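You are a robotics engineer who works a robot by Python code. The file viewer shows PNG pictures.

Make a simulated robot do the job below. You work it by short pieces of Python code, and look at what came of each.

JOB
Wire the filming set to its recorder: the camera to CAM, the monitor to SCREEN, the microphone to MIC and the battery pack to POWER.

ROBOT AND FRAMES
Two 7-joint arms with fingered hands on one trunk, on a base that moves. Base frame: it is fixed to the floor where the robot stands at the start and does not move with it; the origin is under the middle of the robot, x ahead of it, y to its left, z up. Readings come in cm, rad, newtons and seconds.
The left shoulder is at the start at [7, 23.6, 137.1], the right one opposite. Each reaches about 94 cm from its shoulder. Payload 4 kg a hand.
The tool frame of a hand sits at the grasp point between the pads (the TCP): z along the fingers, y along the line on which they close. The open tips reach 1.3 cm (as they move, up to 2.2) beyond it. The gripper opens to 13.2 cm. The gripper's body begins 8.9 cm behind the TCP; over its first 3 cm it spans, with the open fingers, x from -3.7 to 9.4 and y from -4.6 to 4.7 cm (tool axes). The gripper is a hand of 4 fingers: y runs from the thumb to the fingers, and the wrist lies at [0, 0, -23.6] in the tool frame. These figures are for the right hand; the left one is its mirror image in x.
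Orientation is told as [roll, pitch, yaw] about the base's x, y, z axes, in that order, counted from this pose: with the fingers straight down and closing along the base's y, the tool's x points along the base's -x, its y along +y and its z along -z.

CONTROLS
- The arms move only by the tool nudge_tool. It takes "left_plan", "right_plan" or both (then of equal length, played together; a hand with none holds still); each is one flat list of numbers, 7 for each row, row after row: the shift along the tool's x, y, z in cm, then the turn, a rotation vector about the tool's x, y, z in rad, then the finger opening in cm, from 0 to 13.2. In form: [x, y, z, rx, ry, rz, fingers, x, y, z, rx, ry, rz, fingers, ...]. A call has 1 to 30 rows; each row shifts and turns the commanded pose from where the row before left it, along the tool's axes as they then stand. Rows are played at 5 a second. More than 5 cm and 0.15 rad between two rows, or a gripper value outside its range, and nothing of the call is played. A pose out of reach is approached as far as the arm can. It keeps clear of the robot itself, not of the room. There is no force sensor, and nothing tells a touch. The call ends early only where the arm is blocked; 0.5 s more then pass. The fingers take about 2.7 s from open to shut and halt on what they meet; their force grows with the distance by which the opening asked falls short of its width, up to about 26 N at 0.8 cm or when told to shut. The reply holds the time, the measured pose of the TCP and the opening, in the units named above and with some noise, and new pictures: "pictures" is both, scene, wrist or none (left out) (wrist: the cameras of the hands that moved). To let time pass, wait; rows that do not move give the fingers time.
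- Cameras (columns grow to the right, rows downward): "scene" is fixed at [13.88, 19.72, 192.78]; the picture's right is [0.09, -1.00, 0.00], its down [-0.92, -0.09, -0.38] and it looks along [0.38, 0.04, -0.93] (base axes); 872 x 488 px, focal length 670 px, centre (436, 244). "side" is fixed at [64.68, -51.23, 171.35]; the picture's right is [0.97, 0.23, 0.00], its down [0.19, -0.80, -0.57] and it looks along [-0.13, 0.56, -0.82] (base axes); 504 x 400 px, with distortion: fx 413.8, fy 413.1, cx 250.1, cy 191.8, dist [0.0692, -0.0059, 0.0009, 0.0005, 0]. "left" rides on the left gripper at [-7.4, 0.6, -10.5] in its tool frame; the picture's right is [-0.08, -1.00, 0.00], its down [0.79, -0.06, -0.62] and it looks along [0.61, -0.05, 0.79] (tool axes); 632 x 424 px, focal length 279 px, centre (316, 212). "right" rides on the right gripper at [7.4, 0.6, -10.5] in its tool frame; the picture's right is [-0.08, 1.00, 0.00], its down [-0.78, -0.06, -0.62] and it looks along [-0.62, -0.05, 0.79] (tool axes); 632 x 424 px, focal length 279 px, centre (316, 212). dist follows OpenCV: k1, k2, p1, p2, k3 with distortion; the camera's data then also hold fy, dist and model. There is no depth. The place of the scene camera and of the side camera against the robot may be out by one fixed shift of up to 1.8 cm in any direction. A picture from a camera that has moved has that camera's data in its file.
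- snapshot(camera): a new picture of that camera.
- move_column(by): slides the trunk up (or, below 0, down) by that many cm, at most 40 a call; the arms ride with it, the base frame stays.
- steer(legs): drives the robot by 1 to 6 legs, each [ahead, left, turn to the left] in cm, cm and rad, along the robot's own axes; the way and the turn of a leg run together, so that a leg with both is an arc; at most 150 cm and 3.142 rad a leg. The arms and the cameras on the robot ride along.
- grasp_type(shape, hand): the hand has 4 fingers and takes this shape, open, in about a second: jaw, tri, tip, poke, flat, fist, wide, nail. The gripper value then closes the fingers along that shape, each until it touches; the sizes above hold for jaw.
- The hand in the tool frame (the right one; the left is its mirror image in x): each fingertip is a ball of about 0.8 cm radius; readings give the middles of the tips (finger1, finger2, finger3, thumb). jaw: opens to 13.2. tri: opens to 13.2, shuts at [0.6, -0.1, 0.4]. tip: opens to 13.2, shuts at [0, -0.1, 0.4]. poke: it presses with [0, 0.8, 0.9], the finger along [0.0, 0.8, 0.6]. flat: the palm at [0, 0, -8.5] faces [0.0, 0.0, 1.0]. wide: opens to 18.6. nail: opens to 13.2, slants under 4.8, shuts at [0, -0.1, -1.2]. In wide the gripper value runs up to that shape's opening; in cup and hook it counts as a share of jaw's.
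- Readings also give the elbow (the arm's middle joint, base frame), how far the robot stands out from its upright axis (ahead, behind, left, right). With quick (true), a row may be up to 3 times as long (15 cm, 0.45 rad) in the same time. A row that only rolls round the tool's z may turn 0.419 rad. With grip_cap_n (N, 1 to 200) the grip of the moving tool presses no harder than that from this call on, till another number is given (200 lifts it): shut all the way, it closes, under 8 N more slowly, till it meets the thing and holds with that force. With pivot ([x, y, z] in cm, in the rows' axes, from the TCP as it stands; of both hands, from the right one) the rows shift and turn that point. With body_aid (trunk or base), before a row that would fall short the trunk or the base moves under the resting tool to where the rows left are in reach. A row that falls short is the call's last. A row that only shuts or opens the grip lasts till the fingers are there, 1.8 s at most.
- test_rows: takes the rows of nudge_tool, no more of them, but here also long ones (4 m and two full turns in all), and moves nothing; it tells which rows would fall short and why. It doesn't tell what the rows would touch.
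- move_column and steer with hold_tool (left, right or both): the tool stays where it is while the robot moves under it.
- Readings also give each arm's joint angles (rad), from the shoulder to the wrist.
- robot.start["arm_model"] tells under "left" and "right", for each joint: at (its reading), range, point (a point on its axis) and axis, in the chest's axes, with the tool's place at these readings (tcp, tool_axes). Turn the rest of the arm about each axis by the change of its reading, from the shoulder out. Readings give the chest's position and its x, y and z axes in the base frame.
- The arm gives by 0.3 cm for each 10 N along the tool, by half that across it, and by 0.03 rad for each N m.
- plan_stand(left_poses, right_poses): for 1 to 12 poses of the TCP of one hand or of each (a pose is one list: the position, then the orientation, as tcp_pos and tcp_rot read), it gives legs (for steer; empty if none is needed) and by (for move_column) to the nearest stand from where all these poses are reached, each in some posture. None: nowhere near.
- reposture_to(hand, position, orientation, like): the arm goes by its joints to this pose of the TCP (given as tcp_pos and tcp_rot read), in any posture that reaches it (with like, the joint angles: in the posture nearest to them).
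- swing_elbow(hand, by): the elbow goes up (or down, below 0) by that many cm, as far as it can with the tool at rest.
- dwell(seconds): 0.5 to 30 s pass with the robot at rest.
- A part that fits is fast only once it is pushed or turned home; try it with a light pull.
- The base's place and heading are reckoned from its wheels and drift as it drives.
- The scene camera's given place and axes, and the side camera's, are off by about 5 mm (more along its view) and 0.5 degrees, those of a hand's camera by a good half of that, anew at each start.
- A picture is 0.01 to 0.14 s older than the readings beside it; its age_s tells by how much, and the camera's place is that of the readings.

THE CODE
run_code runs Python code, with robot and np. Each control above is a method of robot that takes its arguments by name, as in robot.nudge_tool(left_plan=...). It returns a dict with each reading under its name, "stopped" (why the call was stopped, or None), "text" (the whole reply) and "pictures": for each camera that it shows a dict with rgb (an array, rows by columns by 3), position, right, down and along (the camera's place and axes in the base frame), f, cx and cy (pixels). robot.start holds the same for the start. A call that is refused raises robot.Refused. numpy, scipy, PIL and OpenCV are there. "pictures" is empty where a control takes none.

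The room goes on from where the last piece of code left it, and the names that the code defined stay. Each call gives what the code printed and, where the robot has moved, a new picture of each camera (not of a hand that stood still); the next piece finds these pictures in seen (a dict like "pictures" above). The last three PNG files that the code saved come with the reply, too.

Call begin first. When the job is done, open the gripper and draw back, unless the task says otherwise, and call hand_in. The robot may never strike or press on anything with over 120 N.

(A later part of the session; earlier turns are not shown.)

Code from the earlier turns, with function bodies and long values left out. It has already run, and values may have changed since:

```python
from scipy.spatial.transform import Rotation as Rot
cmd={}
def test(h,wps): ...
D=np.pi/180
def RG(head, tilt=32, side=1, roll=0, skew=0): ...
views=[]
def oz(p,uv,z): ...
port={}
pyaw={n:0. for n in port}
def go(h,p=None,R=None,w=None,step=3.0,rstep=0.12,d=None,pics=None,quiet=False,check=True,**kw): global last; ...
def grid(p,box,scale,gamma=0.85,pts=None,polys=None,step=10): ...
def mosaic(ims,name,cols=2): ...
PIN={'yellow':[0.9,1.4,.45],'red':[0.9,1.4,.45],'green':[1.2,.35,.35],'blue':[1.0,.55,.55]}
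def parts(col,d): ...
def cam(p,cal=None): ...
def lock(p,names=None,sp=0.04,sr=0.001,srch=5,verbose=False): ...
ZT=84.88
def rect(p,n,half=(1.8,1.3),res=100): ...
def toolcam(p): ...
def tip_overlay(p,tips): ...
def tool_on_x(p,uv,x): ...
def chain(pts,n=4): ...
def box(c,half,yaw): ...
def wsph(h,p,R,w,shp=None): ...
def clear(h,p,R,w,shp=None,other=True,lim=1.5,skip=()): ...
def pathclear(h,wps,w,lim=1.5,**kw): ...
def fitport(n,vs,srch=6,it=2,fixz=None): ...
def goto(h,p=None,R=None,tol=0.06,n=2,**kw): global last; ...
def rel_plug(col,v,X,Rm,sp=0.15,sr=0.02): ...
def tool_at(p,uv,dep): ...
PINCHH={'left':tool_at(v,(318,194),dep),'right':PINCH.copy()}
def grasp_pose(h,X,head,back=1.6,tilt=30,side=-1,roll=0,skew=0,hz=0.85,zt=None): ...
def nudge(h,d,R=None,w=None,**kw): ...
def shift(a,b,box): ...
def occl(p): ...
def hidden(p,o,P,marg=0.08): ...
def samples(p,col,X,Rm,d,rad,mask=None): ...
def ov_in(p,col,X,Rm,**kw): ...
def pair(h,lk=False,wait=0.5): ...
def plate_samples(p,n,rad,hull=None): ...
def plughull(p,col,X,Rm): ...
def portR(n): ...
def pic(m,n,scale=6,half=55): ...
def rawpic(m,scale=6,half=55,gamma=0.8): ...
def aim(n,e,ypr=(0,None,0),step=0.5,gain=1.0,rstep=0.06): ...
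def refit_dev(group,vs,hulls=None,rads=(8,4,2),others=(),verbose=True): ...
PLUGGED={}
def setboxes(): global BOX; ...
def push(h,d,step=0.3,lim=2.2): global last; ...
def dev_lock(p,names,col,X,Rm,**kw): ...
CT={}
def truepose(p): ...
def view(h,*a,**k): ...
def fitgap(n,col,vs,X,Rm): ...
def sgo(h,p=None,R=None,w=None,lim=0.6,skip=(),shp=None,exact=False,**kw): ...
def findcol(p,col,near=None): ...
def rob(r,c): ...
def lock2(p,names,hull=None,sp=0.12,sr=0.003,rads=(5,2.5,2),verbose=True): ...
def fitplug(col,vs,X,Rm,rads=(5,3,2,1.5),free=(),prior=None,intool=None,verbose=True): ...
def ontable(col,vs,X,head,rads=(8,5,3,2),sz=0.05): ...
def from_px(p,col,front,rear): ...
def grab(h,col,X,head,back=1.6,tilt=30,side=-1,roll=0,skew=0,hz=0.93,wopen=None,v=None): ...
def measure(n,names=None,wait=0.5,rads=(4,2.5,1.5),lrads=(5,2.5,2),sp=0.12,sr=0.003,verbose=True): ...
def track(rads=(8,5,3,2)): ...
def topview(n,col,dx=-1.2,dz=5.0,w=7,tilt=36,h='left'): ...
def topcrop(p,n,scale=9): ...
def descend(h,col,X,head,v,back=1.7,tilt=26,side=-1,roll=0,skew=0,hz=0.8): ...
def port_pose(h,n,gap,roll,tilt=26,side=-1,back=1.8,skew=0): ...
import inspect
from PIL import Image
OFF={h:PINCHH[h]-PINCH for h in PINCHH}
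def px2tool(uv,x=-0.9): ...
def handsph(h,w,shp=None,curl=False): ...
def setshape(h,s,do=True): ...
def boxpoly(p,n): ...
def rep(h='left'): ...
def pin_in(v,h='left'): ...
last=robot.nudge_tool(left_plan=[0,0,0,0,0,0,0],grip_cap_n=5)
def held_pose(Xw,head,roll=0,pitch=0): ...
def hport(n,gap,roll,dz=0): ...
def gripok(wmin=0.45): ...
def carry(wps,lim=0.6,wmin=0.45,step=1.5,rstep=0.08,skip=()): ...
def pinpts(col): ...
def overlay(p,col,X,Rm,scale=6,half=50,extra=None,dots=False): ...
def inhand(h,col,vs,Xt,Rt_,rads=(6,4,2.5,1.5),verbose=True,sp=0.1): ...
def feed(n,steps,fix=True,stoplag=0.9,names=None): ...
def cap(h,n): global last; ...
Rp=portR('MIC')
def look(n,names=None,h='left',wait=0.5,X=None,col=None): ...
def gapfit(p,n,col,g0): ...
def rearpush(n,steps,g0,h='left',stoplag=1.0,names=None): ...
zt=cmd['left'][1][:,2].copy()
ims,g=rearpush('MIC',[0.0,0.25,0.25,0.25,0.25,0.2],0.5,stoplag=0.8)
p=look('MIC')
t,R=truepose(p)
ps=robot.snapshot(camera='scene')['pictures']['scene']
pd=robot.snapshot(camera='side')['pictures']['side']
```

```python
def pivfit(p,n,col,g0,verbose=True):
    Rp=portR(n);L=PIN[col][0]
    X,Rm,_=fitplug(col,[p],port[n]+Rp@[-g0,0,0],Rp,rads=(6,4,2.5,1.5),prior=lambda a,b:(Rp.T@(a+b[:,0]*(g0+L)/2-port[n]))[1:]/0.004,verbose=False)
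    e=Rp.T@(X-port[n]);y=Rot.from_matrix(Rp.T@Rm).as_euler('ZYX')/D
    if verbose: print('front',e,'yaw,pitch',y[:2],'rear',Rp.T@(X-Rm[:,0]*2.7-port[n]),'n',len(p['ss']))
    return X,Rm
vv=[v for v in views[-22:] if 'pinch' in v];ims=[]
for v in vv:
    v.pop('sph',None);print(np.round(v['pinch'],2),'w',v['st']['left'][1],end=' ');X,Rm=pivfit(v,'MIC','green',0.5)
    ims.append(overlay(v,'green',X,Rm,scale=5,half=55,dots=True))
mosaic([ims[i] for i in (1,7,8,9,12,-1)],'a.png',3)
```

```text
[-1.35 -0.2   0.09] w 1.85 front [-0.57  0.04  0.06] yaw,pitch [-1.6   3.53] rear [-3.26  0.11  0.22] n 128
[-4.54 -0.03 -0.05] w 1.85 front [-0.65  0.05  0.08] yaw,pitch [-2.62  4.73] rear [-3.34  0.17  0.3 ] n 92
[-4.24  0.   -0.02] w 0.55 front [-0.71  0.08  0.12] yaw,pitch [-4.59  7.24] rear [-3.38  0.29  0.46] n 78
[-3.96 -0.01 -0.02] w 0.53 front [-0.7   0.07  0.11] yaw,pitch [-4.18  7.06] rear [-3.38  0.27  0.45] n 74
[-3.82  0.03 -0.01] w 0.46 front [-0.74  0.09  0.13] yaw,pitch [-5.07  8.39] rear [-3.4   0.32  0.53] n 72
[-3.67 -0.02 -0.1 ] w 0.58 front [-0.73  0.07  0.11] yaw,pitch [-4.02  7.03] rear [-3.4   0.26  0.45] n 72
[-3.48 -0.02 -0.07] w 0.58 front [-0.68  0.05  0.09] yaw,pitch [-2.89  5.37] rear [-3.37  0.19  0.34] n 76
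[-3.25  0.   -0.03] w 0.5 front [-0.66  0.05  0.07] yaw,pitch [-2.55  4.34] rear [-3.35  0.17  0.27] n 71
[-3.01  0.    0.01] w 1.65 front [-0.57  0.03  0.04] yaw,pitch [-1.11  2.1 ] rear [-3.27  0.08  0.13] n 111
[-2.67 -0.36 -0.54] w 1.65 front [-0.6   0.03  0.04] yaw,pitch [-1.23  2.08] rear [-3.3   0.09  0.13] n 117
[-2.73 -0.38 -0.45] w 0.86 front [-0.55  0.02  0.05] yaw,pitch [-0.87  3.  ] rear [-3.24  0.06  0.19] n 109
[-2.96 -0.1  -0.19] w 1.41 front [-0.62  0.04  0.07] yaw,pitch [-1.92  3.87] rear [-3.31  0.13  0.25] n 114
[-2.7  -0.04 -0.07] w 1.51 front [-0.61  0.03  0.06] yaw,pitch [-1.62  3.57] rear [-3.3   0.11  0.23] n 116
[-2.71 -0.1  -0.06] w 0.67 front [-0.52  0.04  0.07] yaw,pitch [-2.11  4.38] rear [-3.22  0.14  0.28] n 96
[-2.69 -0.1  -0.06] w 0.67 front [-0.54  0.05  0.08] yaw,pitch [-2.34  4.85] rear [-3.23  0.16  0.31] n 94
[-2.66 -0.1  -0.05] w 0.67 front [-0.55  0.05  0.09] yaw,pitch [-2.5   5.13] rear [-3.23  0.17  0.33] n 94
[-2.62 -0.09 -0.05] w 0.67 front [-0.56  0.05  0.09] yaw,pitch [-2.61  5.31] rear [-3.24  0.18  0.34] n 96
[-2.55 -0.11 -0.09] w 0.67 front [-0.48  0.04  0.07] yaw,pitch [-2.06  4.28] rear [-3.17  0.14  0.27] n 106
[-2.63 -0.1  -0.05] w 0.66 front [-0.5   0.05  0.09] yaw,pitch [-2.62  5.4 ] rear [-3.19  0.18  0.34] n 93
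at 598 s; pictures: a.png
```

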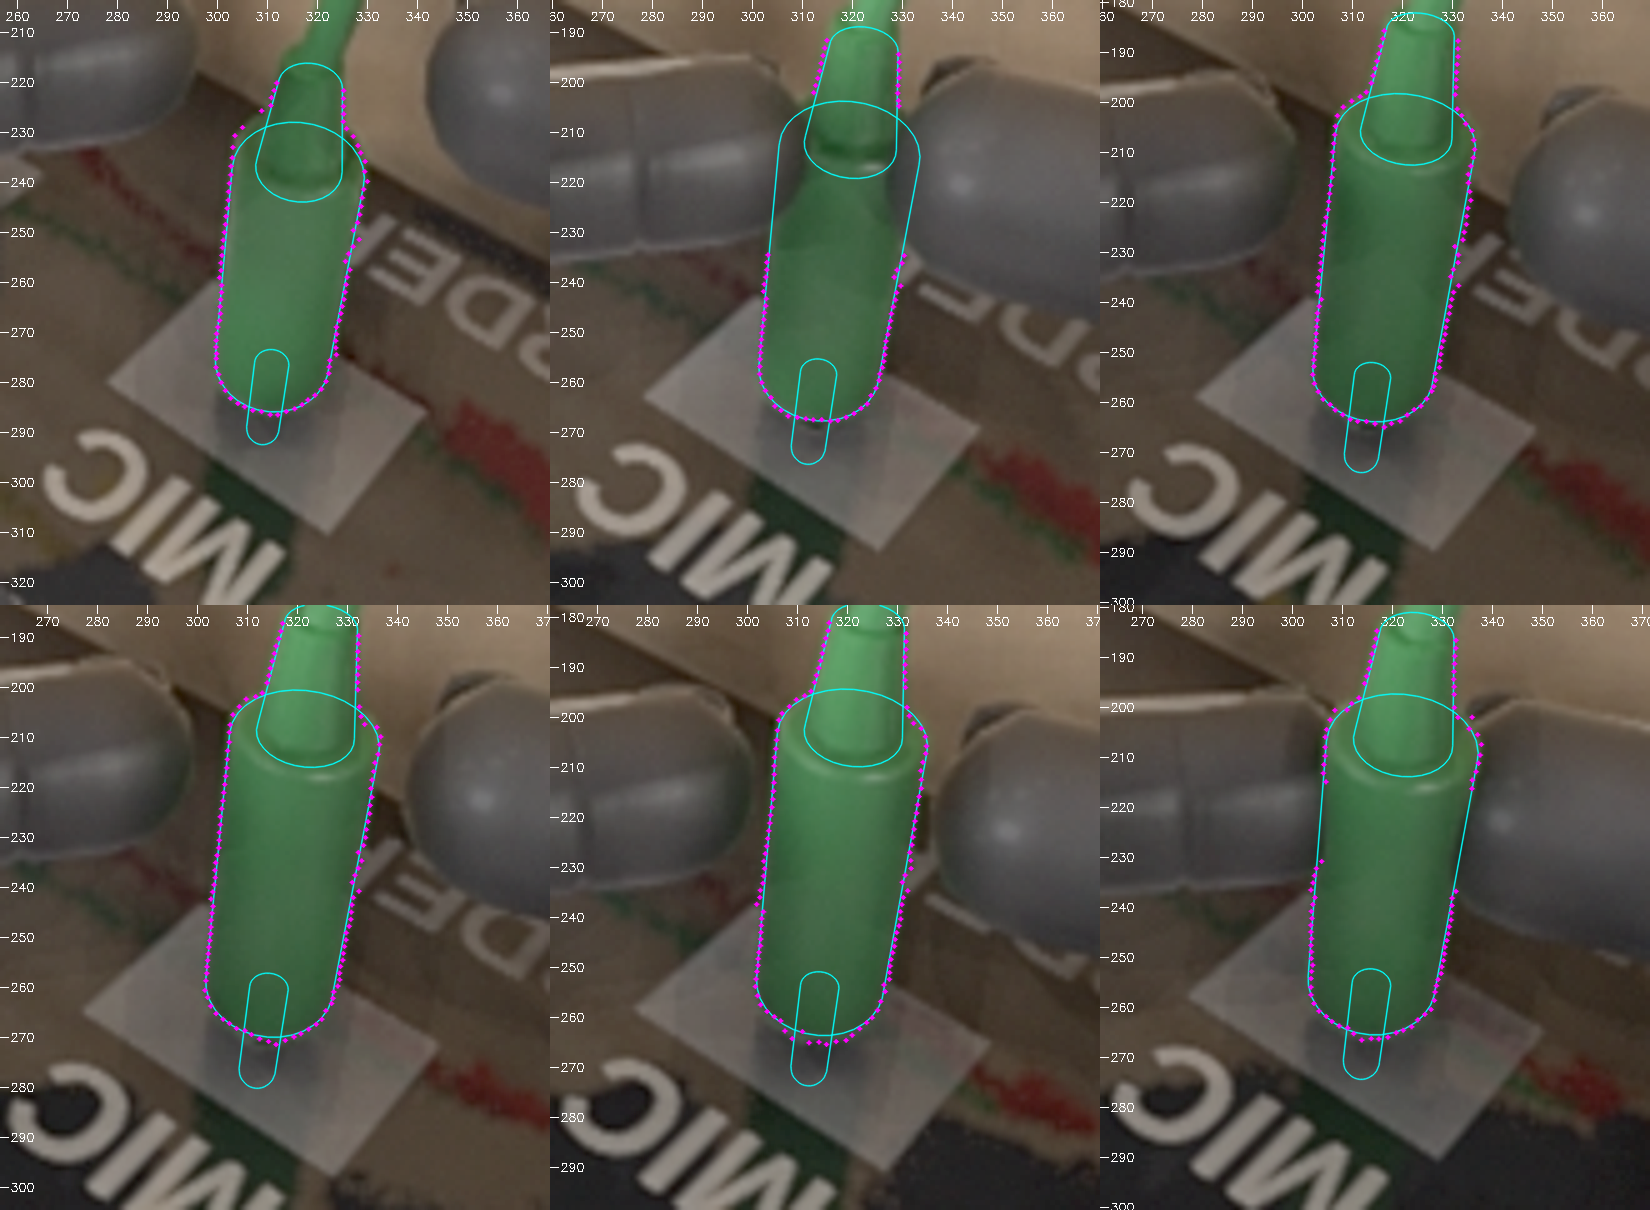

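```python
go('left',w=1.7,quiet=True);p=look('MIC');print(p['pinch'],gapfit(p,'MIC','green',0.4));pivfit(p,'MIC','green',0.5)
_hs2=handsph
def handsph(h,w,shp=None,curl=False):
    S_,lab=_hs2(h,w,'held' if shp=='curl' else shp)
    if shp=='curl':
        sx=1 if h=='right' else -1;k=~np.isin(lab,['f1','f3']);S_=S_[k];lab=list(lab[k])
        for n,x in(('f1',2.3*sx),('f3',-2.3*sx)):
            c=np.array(chain([((x,7.7,.45),.92),((x,7.4,-1.9),.9),((x,5.9,-5.2),1.1),((x,3,-9),1.2)]));c[:,:3]+=OFF[h];S_=np.vstack([S_,c]);lab+=[n]*len(c)
        lab=np.array(lab)
    return S_,lab
def pinch_pose(h,n,x,roll,tilt,side=-1,skew=0,dz=0):
    R=RG(pyaw[n]/D,tilt,side,roll=roll,skew=skew);return port[n]+portR(n)@[x,0,dz]-R@PINCHH[h],R
for tilt in (0,10,20,30):
  for roll in (35,40,45):
    print(tilt,roll,clear('left',*pinch_pose('left','MIC',-2.2,roll,tilt),0.8,shp='curl',lim=1.0))
```

```text
[-2.52 -0.08 -0.06] 0.37710609962359154
front [-0.54  0.05  0.07] yaw,pitch [-2.49  4.22] rear [-3.23  0.17  0.27] n 118
0 35 [(-1.01, 'rec', 'f3'), (0.91, 'rec', 'th')]
0 40 [(-0.38, 'rec', 'f3'), (0.43, 'rec', 'palm'), (0.91, 'rec', 'th')]
0 45 [(-0.28, 'rec', 'palm'), (0.22, 'rec', 'f3'), (0.59, 'table', 'th'), (0.91, 'rec', 'th')]
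10 35 [(-0.66, 'rec', 'f3')]
10 40 [(-0.06, 'rec', 'f3')]
10 45 [(0.52, 'rec', 'f3'), (0.56, 'table', 'th'), (0.69, 'rec', 'palm')]
20 35 [(-0.29, 'rec', 'f3')]
20 40 [(0.3, 'rec', 'f3'), (1.0, 'table', 'th')]
20 45 [(0.47, 'table', 'th'), (0.84, 'rec', 'f3')]
30 35 [(0.11, 'rec', 'f3')]
30 40 [(0.67, 'rec', 'f3'), (0.84, 'table', 'th')]
30 45 [(0.32, 'table', 'th')]
at 600 s; pictures: scene, left, side
```

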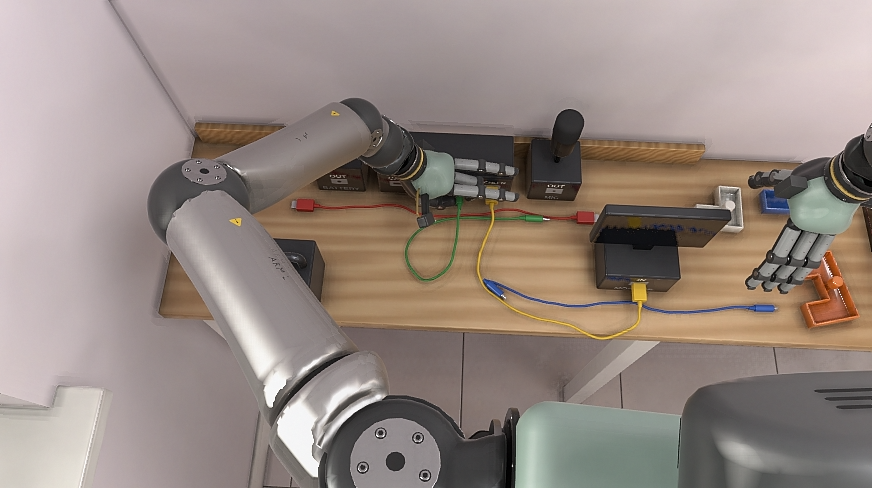

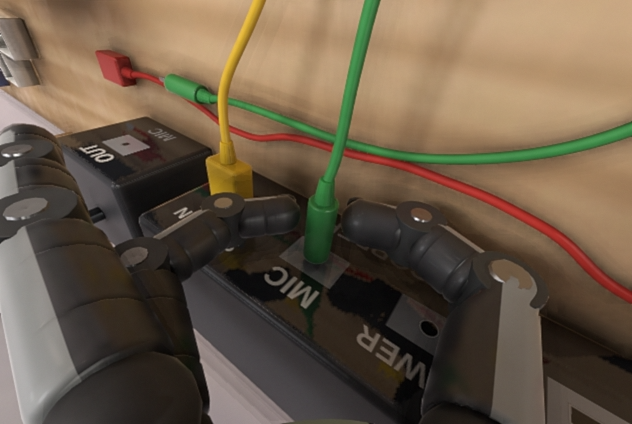

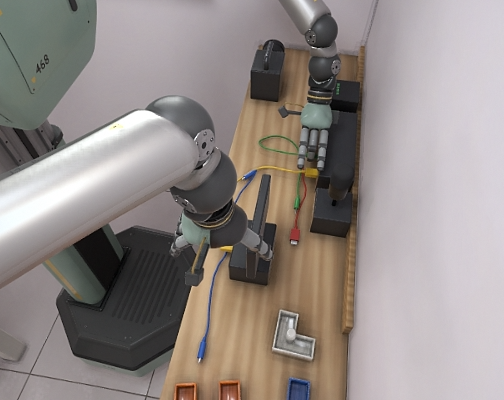

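```python
pp,RR=pinch_pose('left','MIC',-2.75,41,18)
print(pathclear('left',[(pp,RR)],1.7,lim=1.0))
go('left',pp,RR,rstep=0.06,quiet=True)
for k in range(2):
    p=look('MIC');print(p['pinch']);
    if np.abs([-2.75,0,0]-p['pinch']).max()<0.06: break
    push('left',Rp@([-2.75,0,0]-p['pinch']))
p=look('MIC');print(p['pinch'],gapfit(p,'MIC','green',0.4));pivfit(p,'MIC','green',0.4)
i0=grid(p,(260,170,370,280),5,gamma=0.65)
go('left',w=0,quiet=True,grip_cap_n=20)
ims,g=rearpush('MIC',[0.0,0.25,0.25,0.25,0.25],0.4,stoplag=0.8);mosaic([i0]+ims,'a.png',3);rep()
```

```text
[(0.74, 'table', 'th'), (0.97, 'rec', 'palm')]
[-2.81 -0.09  0.08]
[-2.81  0.03  0.08]
[-2.73 -0.03 -0.07] 0.37517322220130833
front [-0.32  0.   -0.  ] yaw,pitch [ 0.33 -0.23] rear [-3.02 -0.01 -0.01] n 89
t 607.0 gap 0.29 pinch [-2.69 -0.07 -0.1 ] lag [ 0.1  -0.21 -0.06] w 0.67 dv [-0.2  -0.05  0.08]
t 608.0 gap 0.30 pinch [-2.66 -0.08 -0.15] lag [-0.11 -0.22 -0.11] w 0.67 dv [-0.06  0.09 -0.02]
t 609.0 gap 0.37 pinch [-2.62 -0.1  -0.23] lag [-0.39 -0.1  -0.05] w 0.69 dv [0.01 0.1  0.02]
t 609.9 gap 0.40 pinch [-2.53 -0.1  -0.26] lag [-0.57 -0.12 -0.08] w 0.68 dv [-0.07 -0.02  0.01]
t 611.1 gap 0.03 pinch [-2.16 -0.12 -0.23] lag [-0.53 -0.11 -0.11] w 0.68 dv [-0.02  0.12  0.05]
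t 611.1 lag [-0.53 -0.14 -0.11] tips [[-2.34, 7.88, 0.39], [-0.02, 1.02, -1.17], [2.22, 7.81, 0.45], [-0.03, -1.24, -1.34]] w 0.68
at 611 s; pictures: scene, left, side, a.png
```

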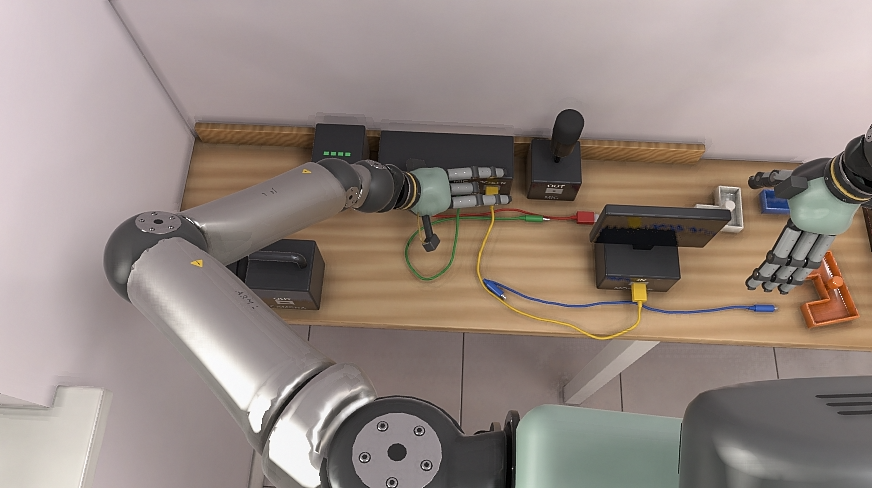

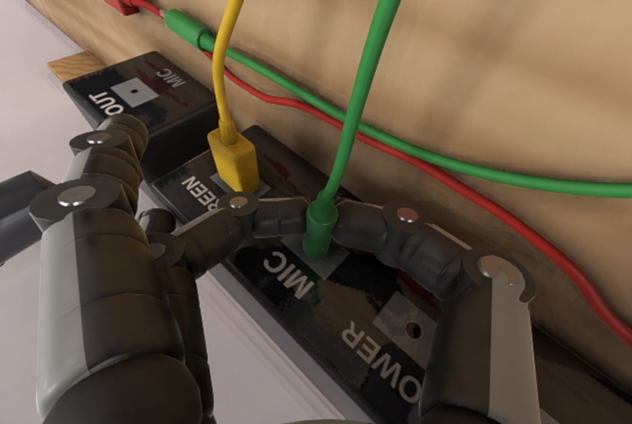

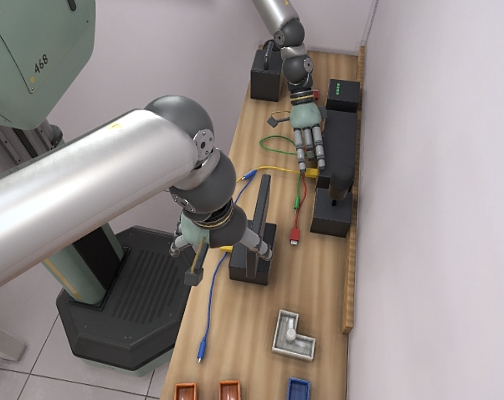

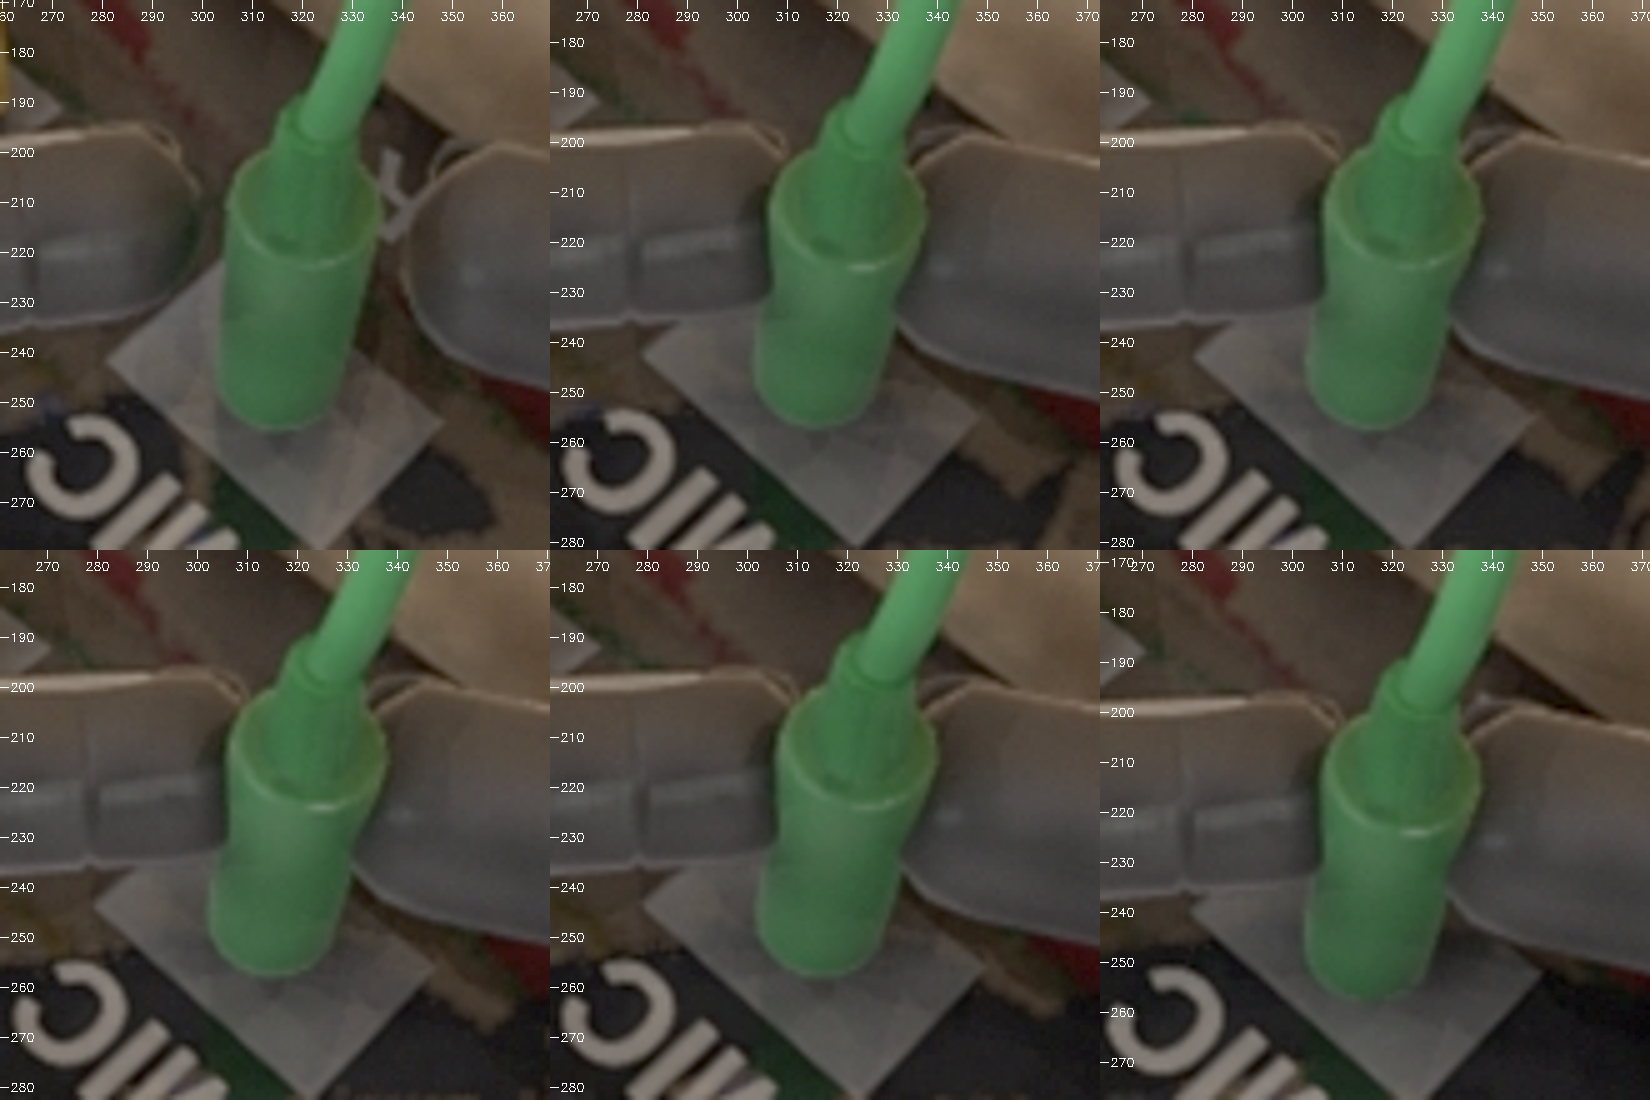

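```python
push('left',(0,0,0.12))
ims,g=rearpush('MIC',[0.15,0.15],0.05,stoplag=0.85)
i2,g=rearpush('MIC',[-0.8,-0.2],0.05,stoplag=2);ims+=i2
push('left',Rp@[0.15,0,0]);go('left',w=2.4,quiet=True,grip_cap_n=200)
p=look('MIC');print(p['pinch'],gapfit(p,'MIC','green',0.05));pivfit(p,'MIC','green',0.05)
mosaic(ims+[grid(p,(260,170,370,280),5,gamma=0.65)],'a.png',3)
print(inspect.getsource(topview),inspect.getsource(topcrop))
```

```text
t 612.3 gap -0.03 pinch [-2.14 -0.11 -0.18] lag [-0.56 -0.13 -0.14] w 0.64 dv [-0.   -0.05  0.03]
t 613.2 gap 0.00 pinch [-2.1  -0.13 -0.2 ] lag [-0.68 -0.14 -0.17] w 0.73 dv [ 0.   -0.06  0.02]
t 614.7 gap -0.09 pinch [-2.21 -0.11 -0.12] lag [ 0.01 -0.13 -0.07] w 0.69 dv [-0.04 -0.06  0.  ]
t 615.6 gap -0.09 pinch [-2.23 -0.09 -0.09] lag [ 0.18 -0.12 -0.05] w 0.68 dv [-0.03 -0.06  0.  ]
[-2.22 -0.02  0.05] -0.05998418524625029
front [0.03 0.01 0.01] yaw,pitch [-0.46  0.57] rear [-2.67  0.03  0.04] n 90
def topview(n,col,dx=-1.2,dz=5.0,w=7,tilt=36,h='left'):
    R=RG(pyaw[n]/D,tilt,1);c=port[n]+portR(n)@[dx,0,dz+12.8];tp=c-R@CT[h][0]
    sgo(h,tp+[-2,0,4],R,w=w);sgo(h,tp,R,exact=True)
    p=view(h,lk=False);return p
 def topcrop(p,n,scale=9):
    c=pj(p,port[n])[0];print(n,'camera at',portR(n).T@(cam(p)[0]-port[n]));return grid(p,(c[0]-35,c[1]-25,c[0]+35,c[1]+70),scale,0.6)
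at 618 s; pictures: scene, left, side, a.png
```

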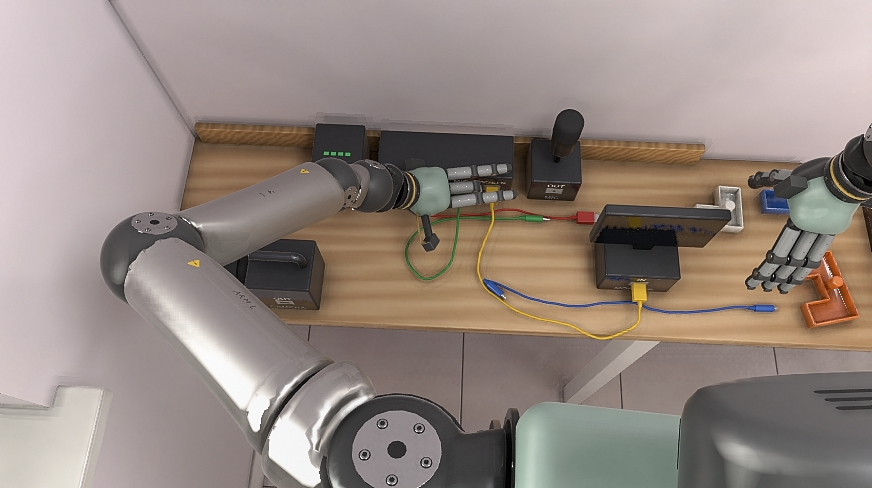

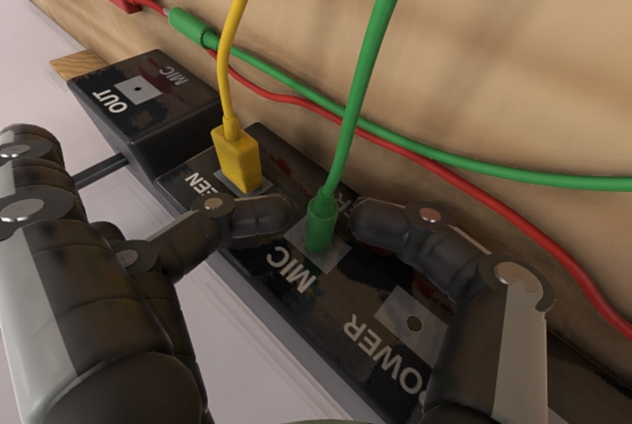

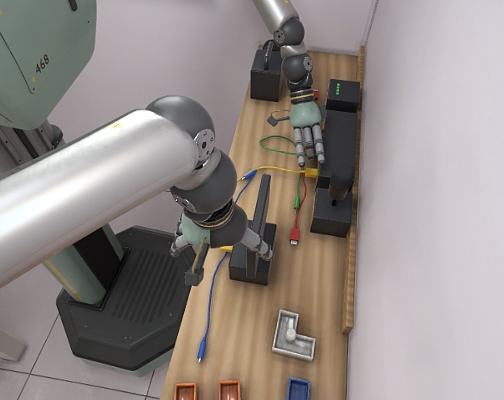

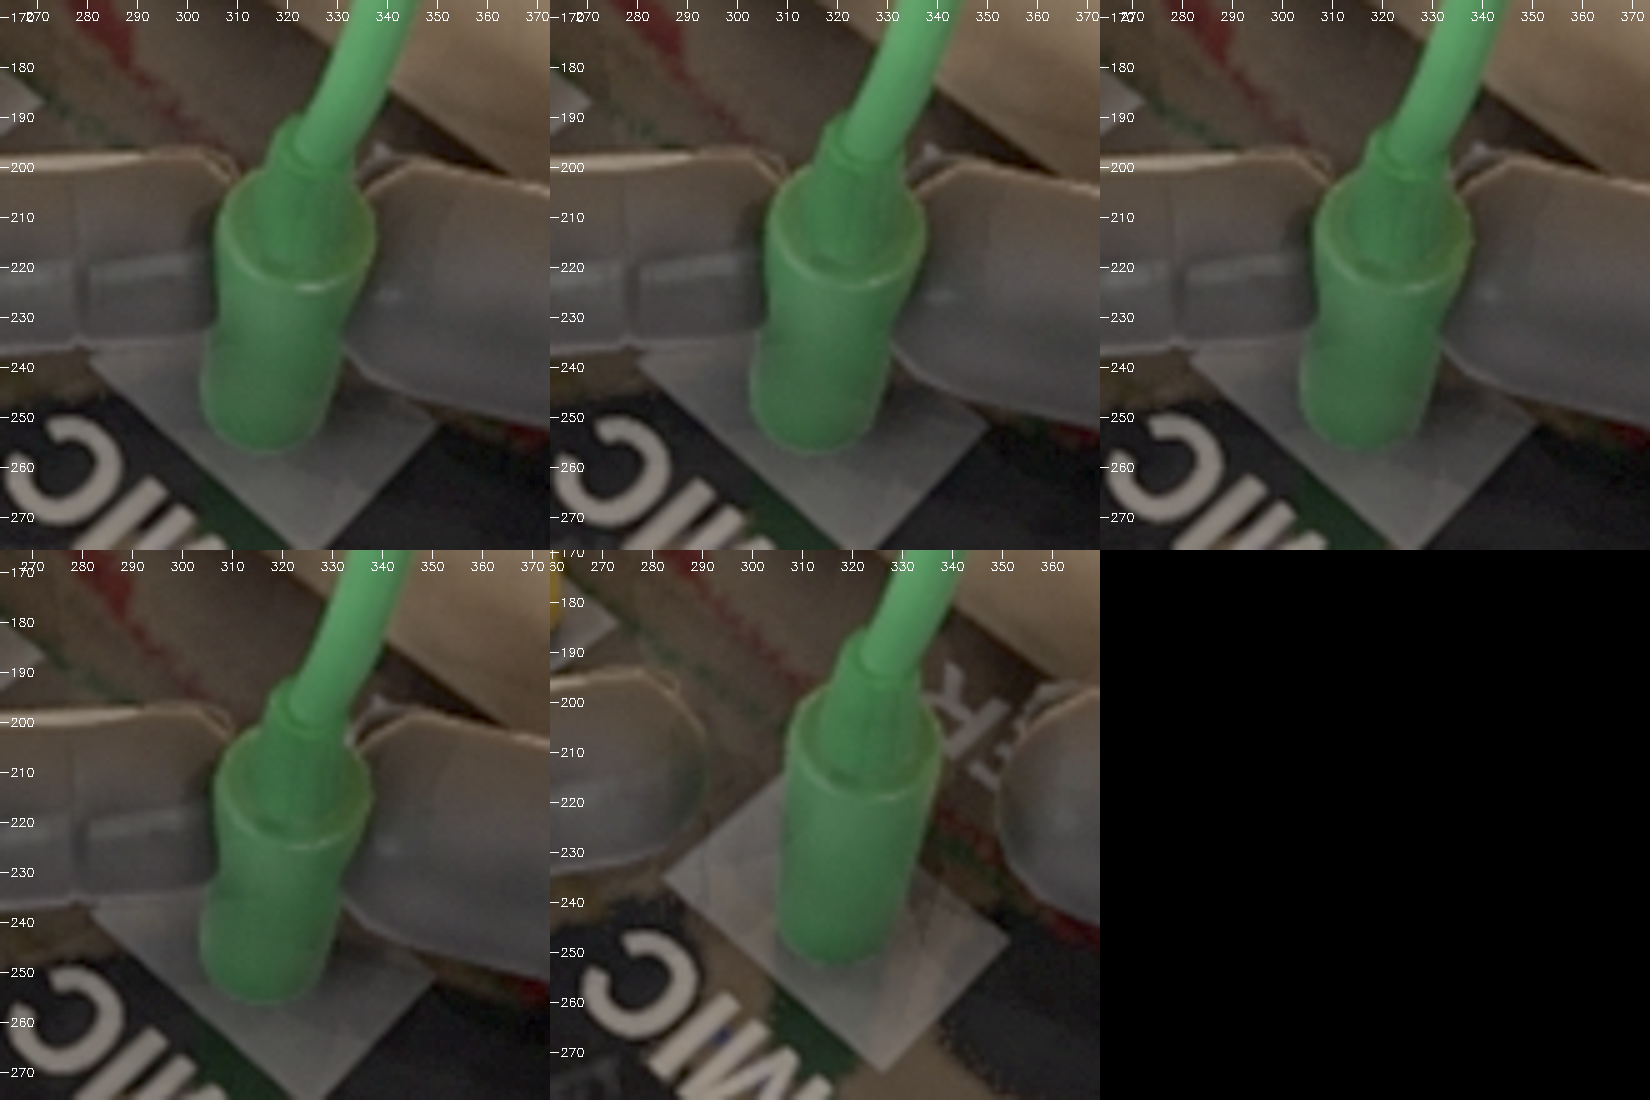

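```python
zt=cmd['left'][1][:,2]
go('left',d=-2.0*zt+Rp@[-0.5,0,0],step=1,quiet=True);go('left',d=-5*zt+np.array([-2,0,1.5]),step=1.5,quiet=True)
PLUGGED['MIC']='green';setboxes()
sgo('left',(58,13,99),RG(-45,10,-1,roll=15),w=2.4)
v=view('left',lk=False)
Image.fromarray(v['rgb']).resize((1264,848),Image.LANCZOS).save('a.png')
```

```text
left t 623.2 pos [57.98 12.88 99.27] rot [0.259, 0.166, 2.405] w 2.35 err [-0.02 -0.12  0.27] rerr [ 0.4 -0.1  0.2] elb [43.12, 44.32, 137.73] q [1.655, 0.735, -1.927, 1.833, -1.018, 0.166, 0.354]
at 624 s; pictures: scene, left, side, a.png
```

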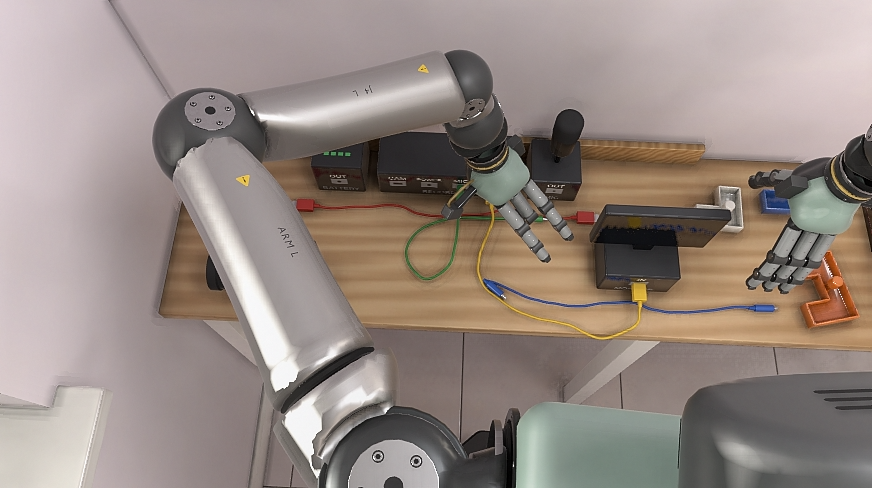

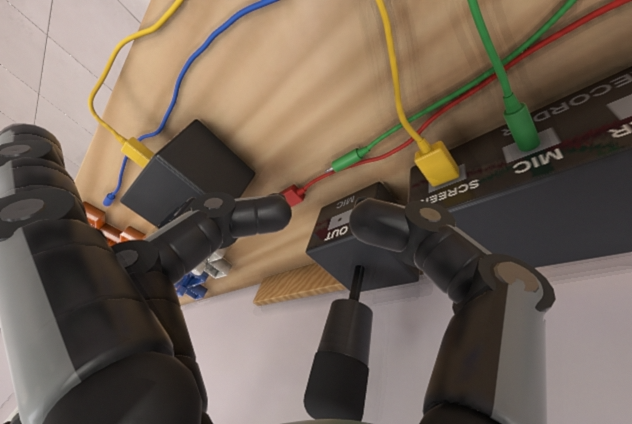

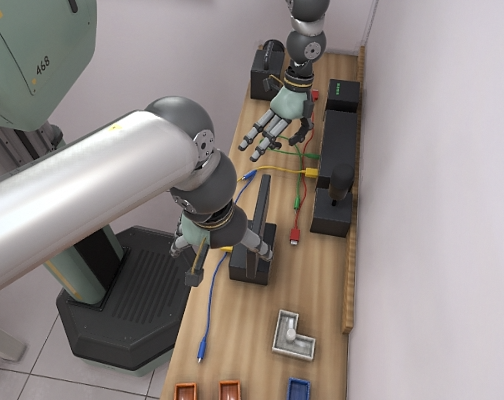

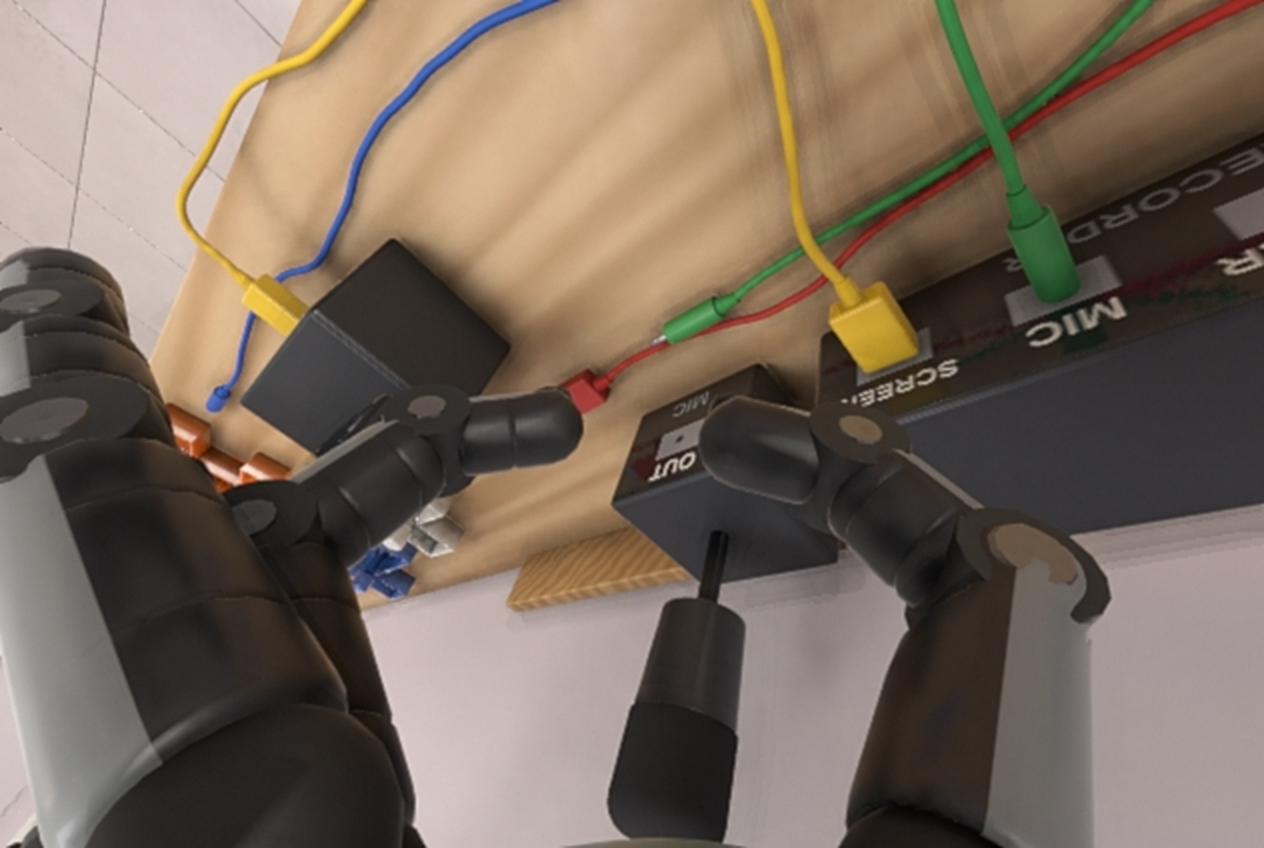

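```python
go('left',w=13.2,quiet=True)
R=RG(-88,0,-1,roll=15);tips=np.array(last['left_fingertips']);print(tips)
THO=np.array([0,-7.6,0.4])+OFF['left']
setshape('left','tip');print(last['left_fingertips'])
def thumb_at(P,R): return np.array(P,float)-R@THO
tp=thumb_at((63.4,10.5,ZT+8),R);print(tp,pathclear('left',[(tp,R)],13.2));test('left',[(tp,R),(thumb_at((63.4,10.5,ZT+.9),R),R),(thumb_at((54,9.5,ZT+.9),R),R)])
print(clear('left',thumb_at((63.4,10.5,ZT+.9),R),R,13.2),clear('left',thumb_at((54,9.5,ZT+.9),R),R,13.2))
sgo('left',tp,R,w=13.2)
v=view('left',lk=False)
Image.fromarray(v['rgb']).resize((1264,848),Image.LANCZOS).save('a.png')
```

```text
[[-2.26 10.24 -1.22]
 [-0.01  7.38  0.52]
 [ 2.26 10.28 -1.18]
 [-0.04 -7.5   0.42]]
tip 13.21 [[-2.26, 10.24, -1.22], [-0.01, 7.38, 0.52], [2.26, 10.28, -1.18], [0.05, -7.52, 0.42]]
[[-2.26, 10.24, -1.22], [-0.01, 7.38, 0.52], [2.26, 10.28, -1.18], [0.05, -7.52, 0.42]]
[56.28 10.17 95.29] []
4 every row is in reach
left fingertips at the last pose, as now bent (base frame): [[37.3, 11.0, 92.0], [39.7, 8.8, 89.6], [37.4, 6.4, 92.0], [54.2, 9.3, 85.9]]
[(0.03, 'table', 'th')] [(0.03, 'table', 'th')]
left t 628.7 pos [56.27 10.03 95.54] rot [0.262, -0.001, 1.605] w 13.21 err [-0.01 -0.14  0.25] rerr [ 0.1  0.  -0. ] elb [49.05, 31.02, 139.27] q [1.702, 0.316, -2.117, 1.566, -1.143, 0.372, -0.3]
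at 629 s; pictures: scene, left, side, a.png
```

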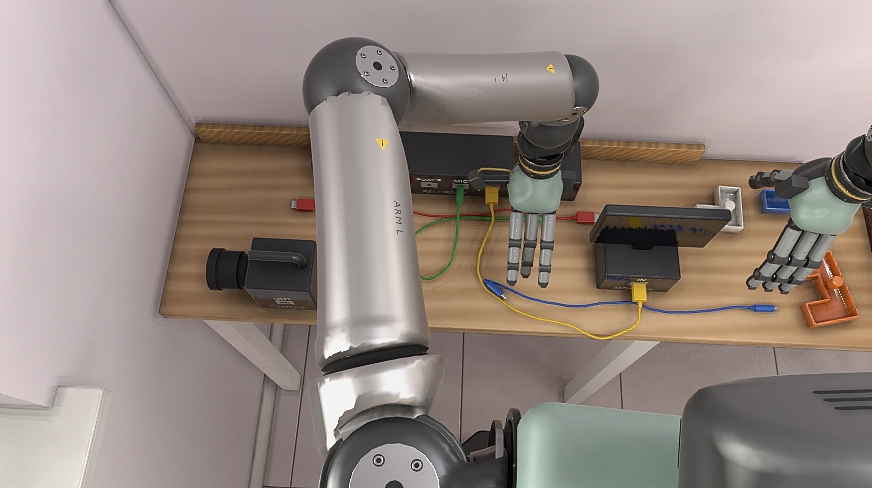

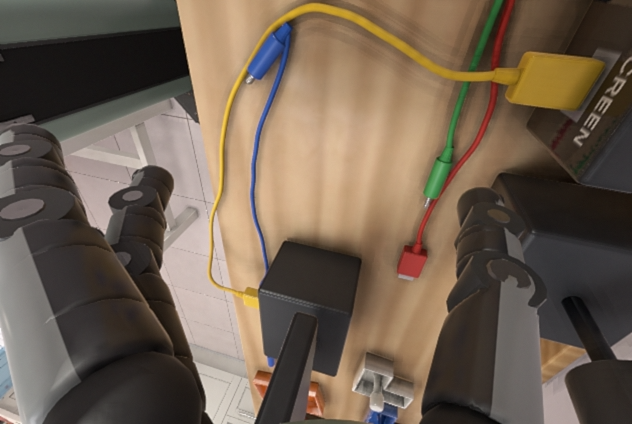

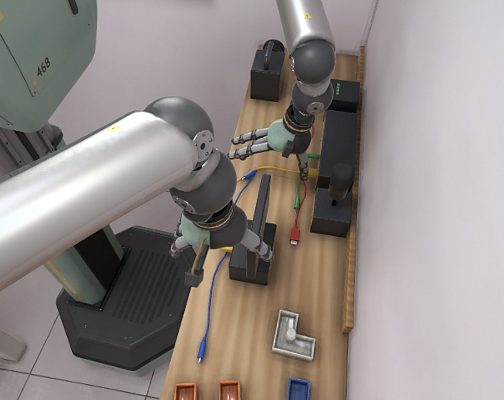

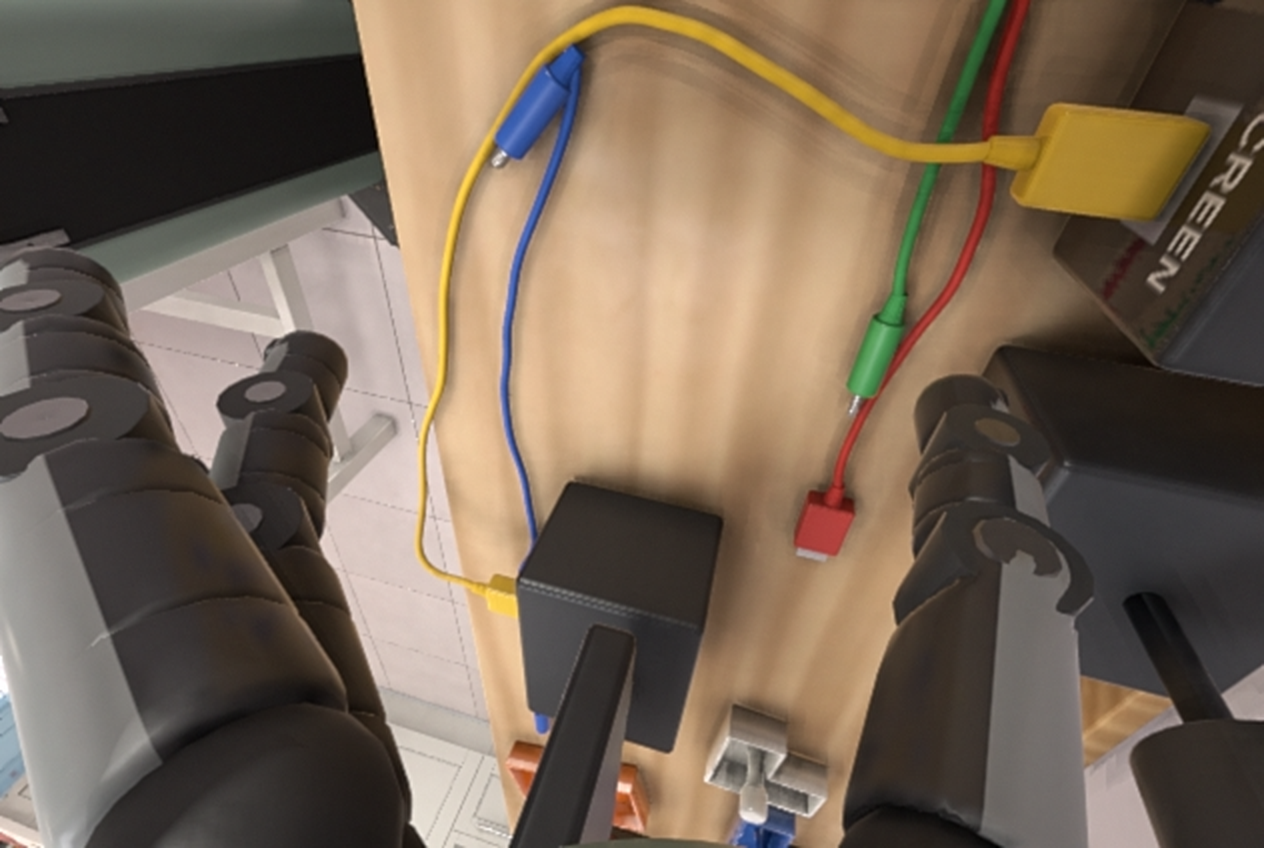

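```python
for uv in [(449,150),(452,132),(457,110),(463,90)]: print('g',oz(v,uv,ZT+.3))
for uv in [(443,186),(457,166),(472,148),(483,127),(491,106),(494,88)]: print('r',oz(v,uv,ZT+.26))
X,hd=from_px(v,'green',(431,198),(444,160));X,hd=ontable('green',[v],X,hd)
print('blue',oz(v,(254,76),ZT+1),oz(v,(279,42),ZT+.8))
```

```text
g [63.32  9.6  85.18]
g [63.01 10.86 85.18]
g [62.74 12.3  85.18]
g [62.6  13.51 85.18]
r [64.02  6.73 85.14]
r [64.31  8.55 85.14]
r [64.69 10.06 85.14]
r [64.71 11.56 85.14]
r [64.57 12.9  85.14]
r [64.26 13.92 85.14]
green X [63.29  5.98 85.48] ypr [-88.25   0.06  -0.01] n [78] med|r| 0.08 
blue [48.91 12.12 85.88] [50.6  14.4  85.68]
at 629 s; pictures: none, as the robot has not moved
```

```python
def thumb_now(v): t,Rt=truepose(v);return t+Rt@THO
sgo('left',thumb_at((63.9,11.2,ZT+2.2),R),R,step=1.5,quiet=True)
v=view('left',lk=False);print(thumb_now(v));ims=[v]
push('left',np.array([63.9,11.2,ZT+0.82])-thumb_now(v),step=0.5)
v=view('left',lk=False);print(thumb_now(v));rep();ims.append(v)
push('left',(-1.5,-0.3,0),step=0.4);v=view('left',lk=False);rep();ims.append(v)
push('left',(-2,-0.5,0),step=0.5);v=view('left',lk=False);rep();ims.append(v)
mosaic([grid(q,(330,60,570,300),3,step=0) for q in ims],'a.png')
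```

```text
[64.04 10.99 87.13]
[63.98 11.14 86.05]
t 632.6 lag [ 0.16 -0.24  0.16] tips [[-2.26, 10.24, -1.22], [-0.01, 7.38, 0.52], [2.26, 10.28, -1.18], [0.01, -7.54, 0.33]] w 13.02
t 634.4 lag [ 0.14 -0.24 -0.02] tips [[-2.26, 10.24, -1.22], [-0.01, 7.38, 0.52], [2.26, 10.28, -1.18], [-0.08, -7.56, 0.37]] w 13.19
t 636.4 lag [ 0.08 -0.16  0.16] tips [[-2.26, 10.24, -1.22], [-0.01, 7.38, 0.52], [2.26, 10.28, -1.18], [0.01, -7.6, 0.26]] w 13.19
at 636 s; pictures: scene, left, side, a.png
```

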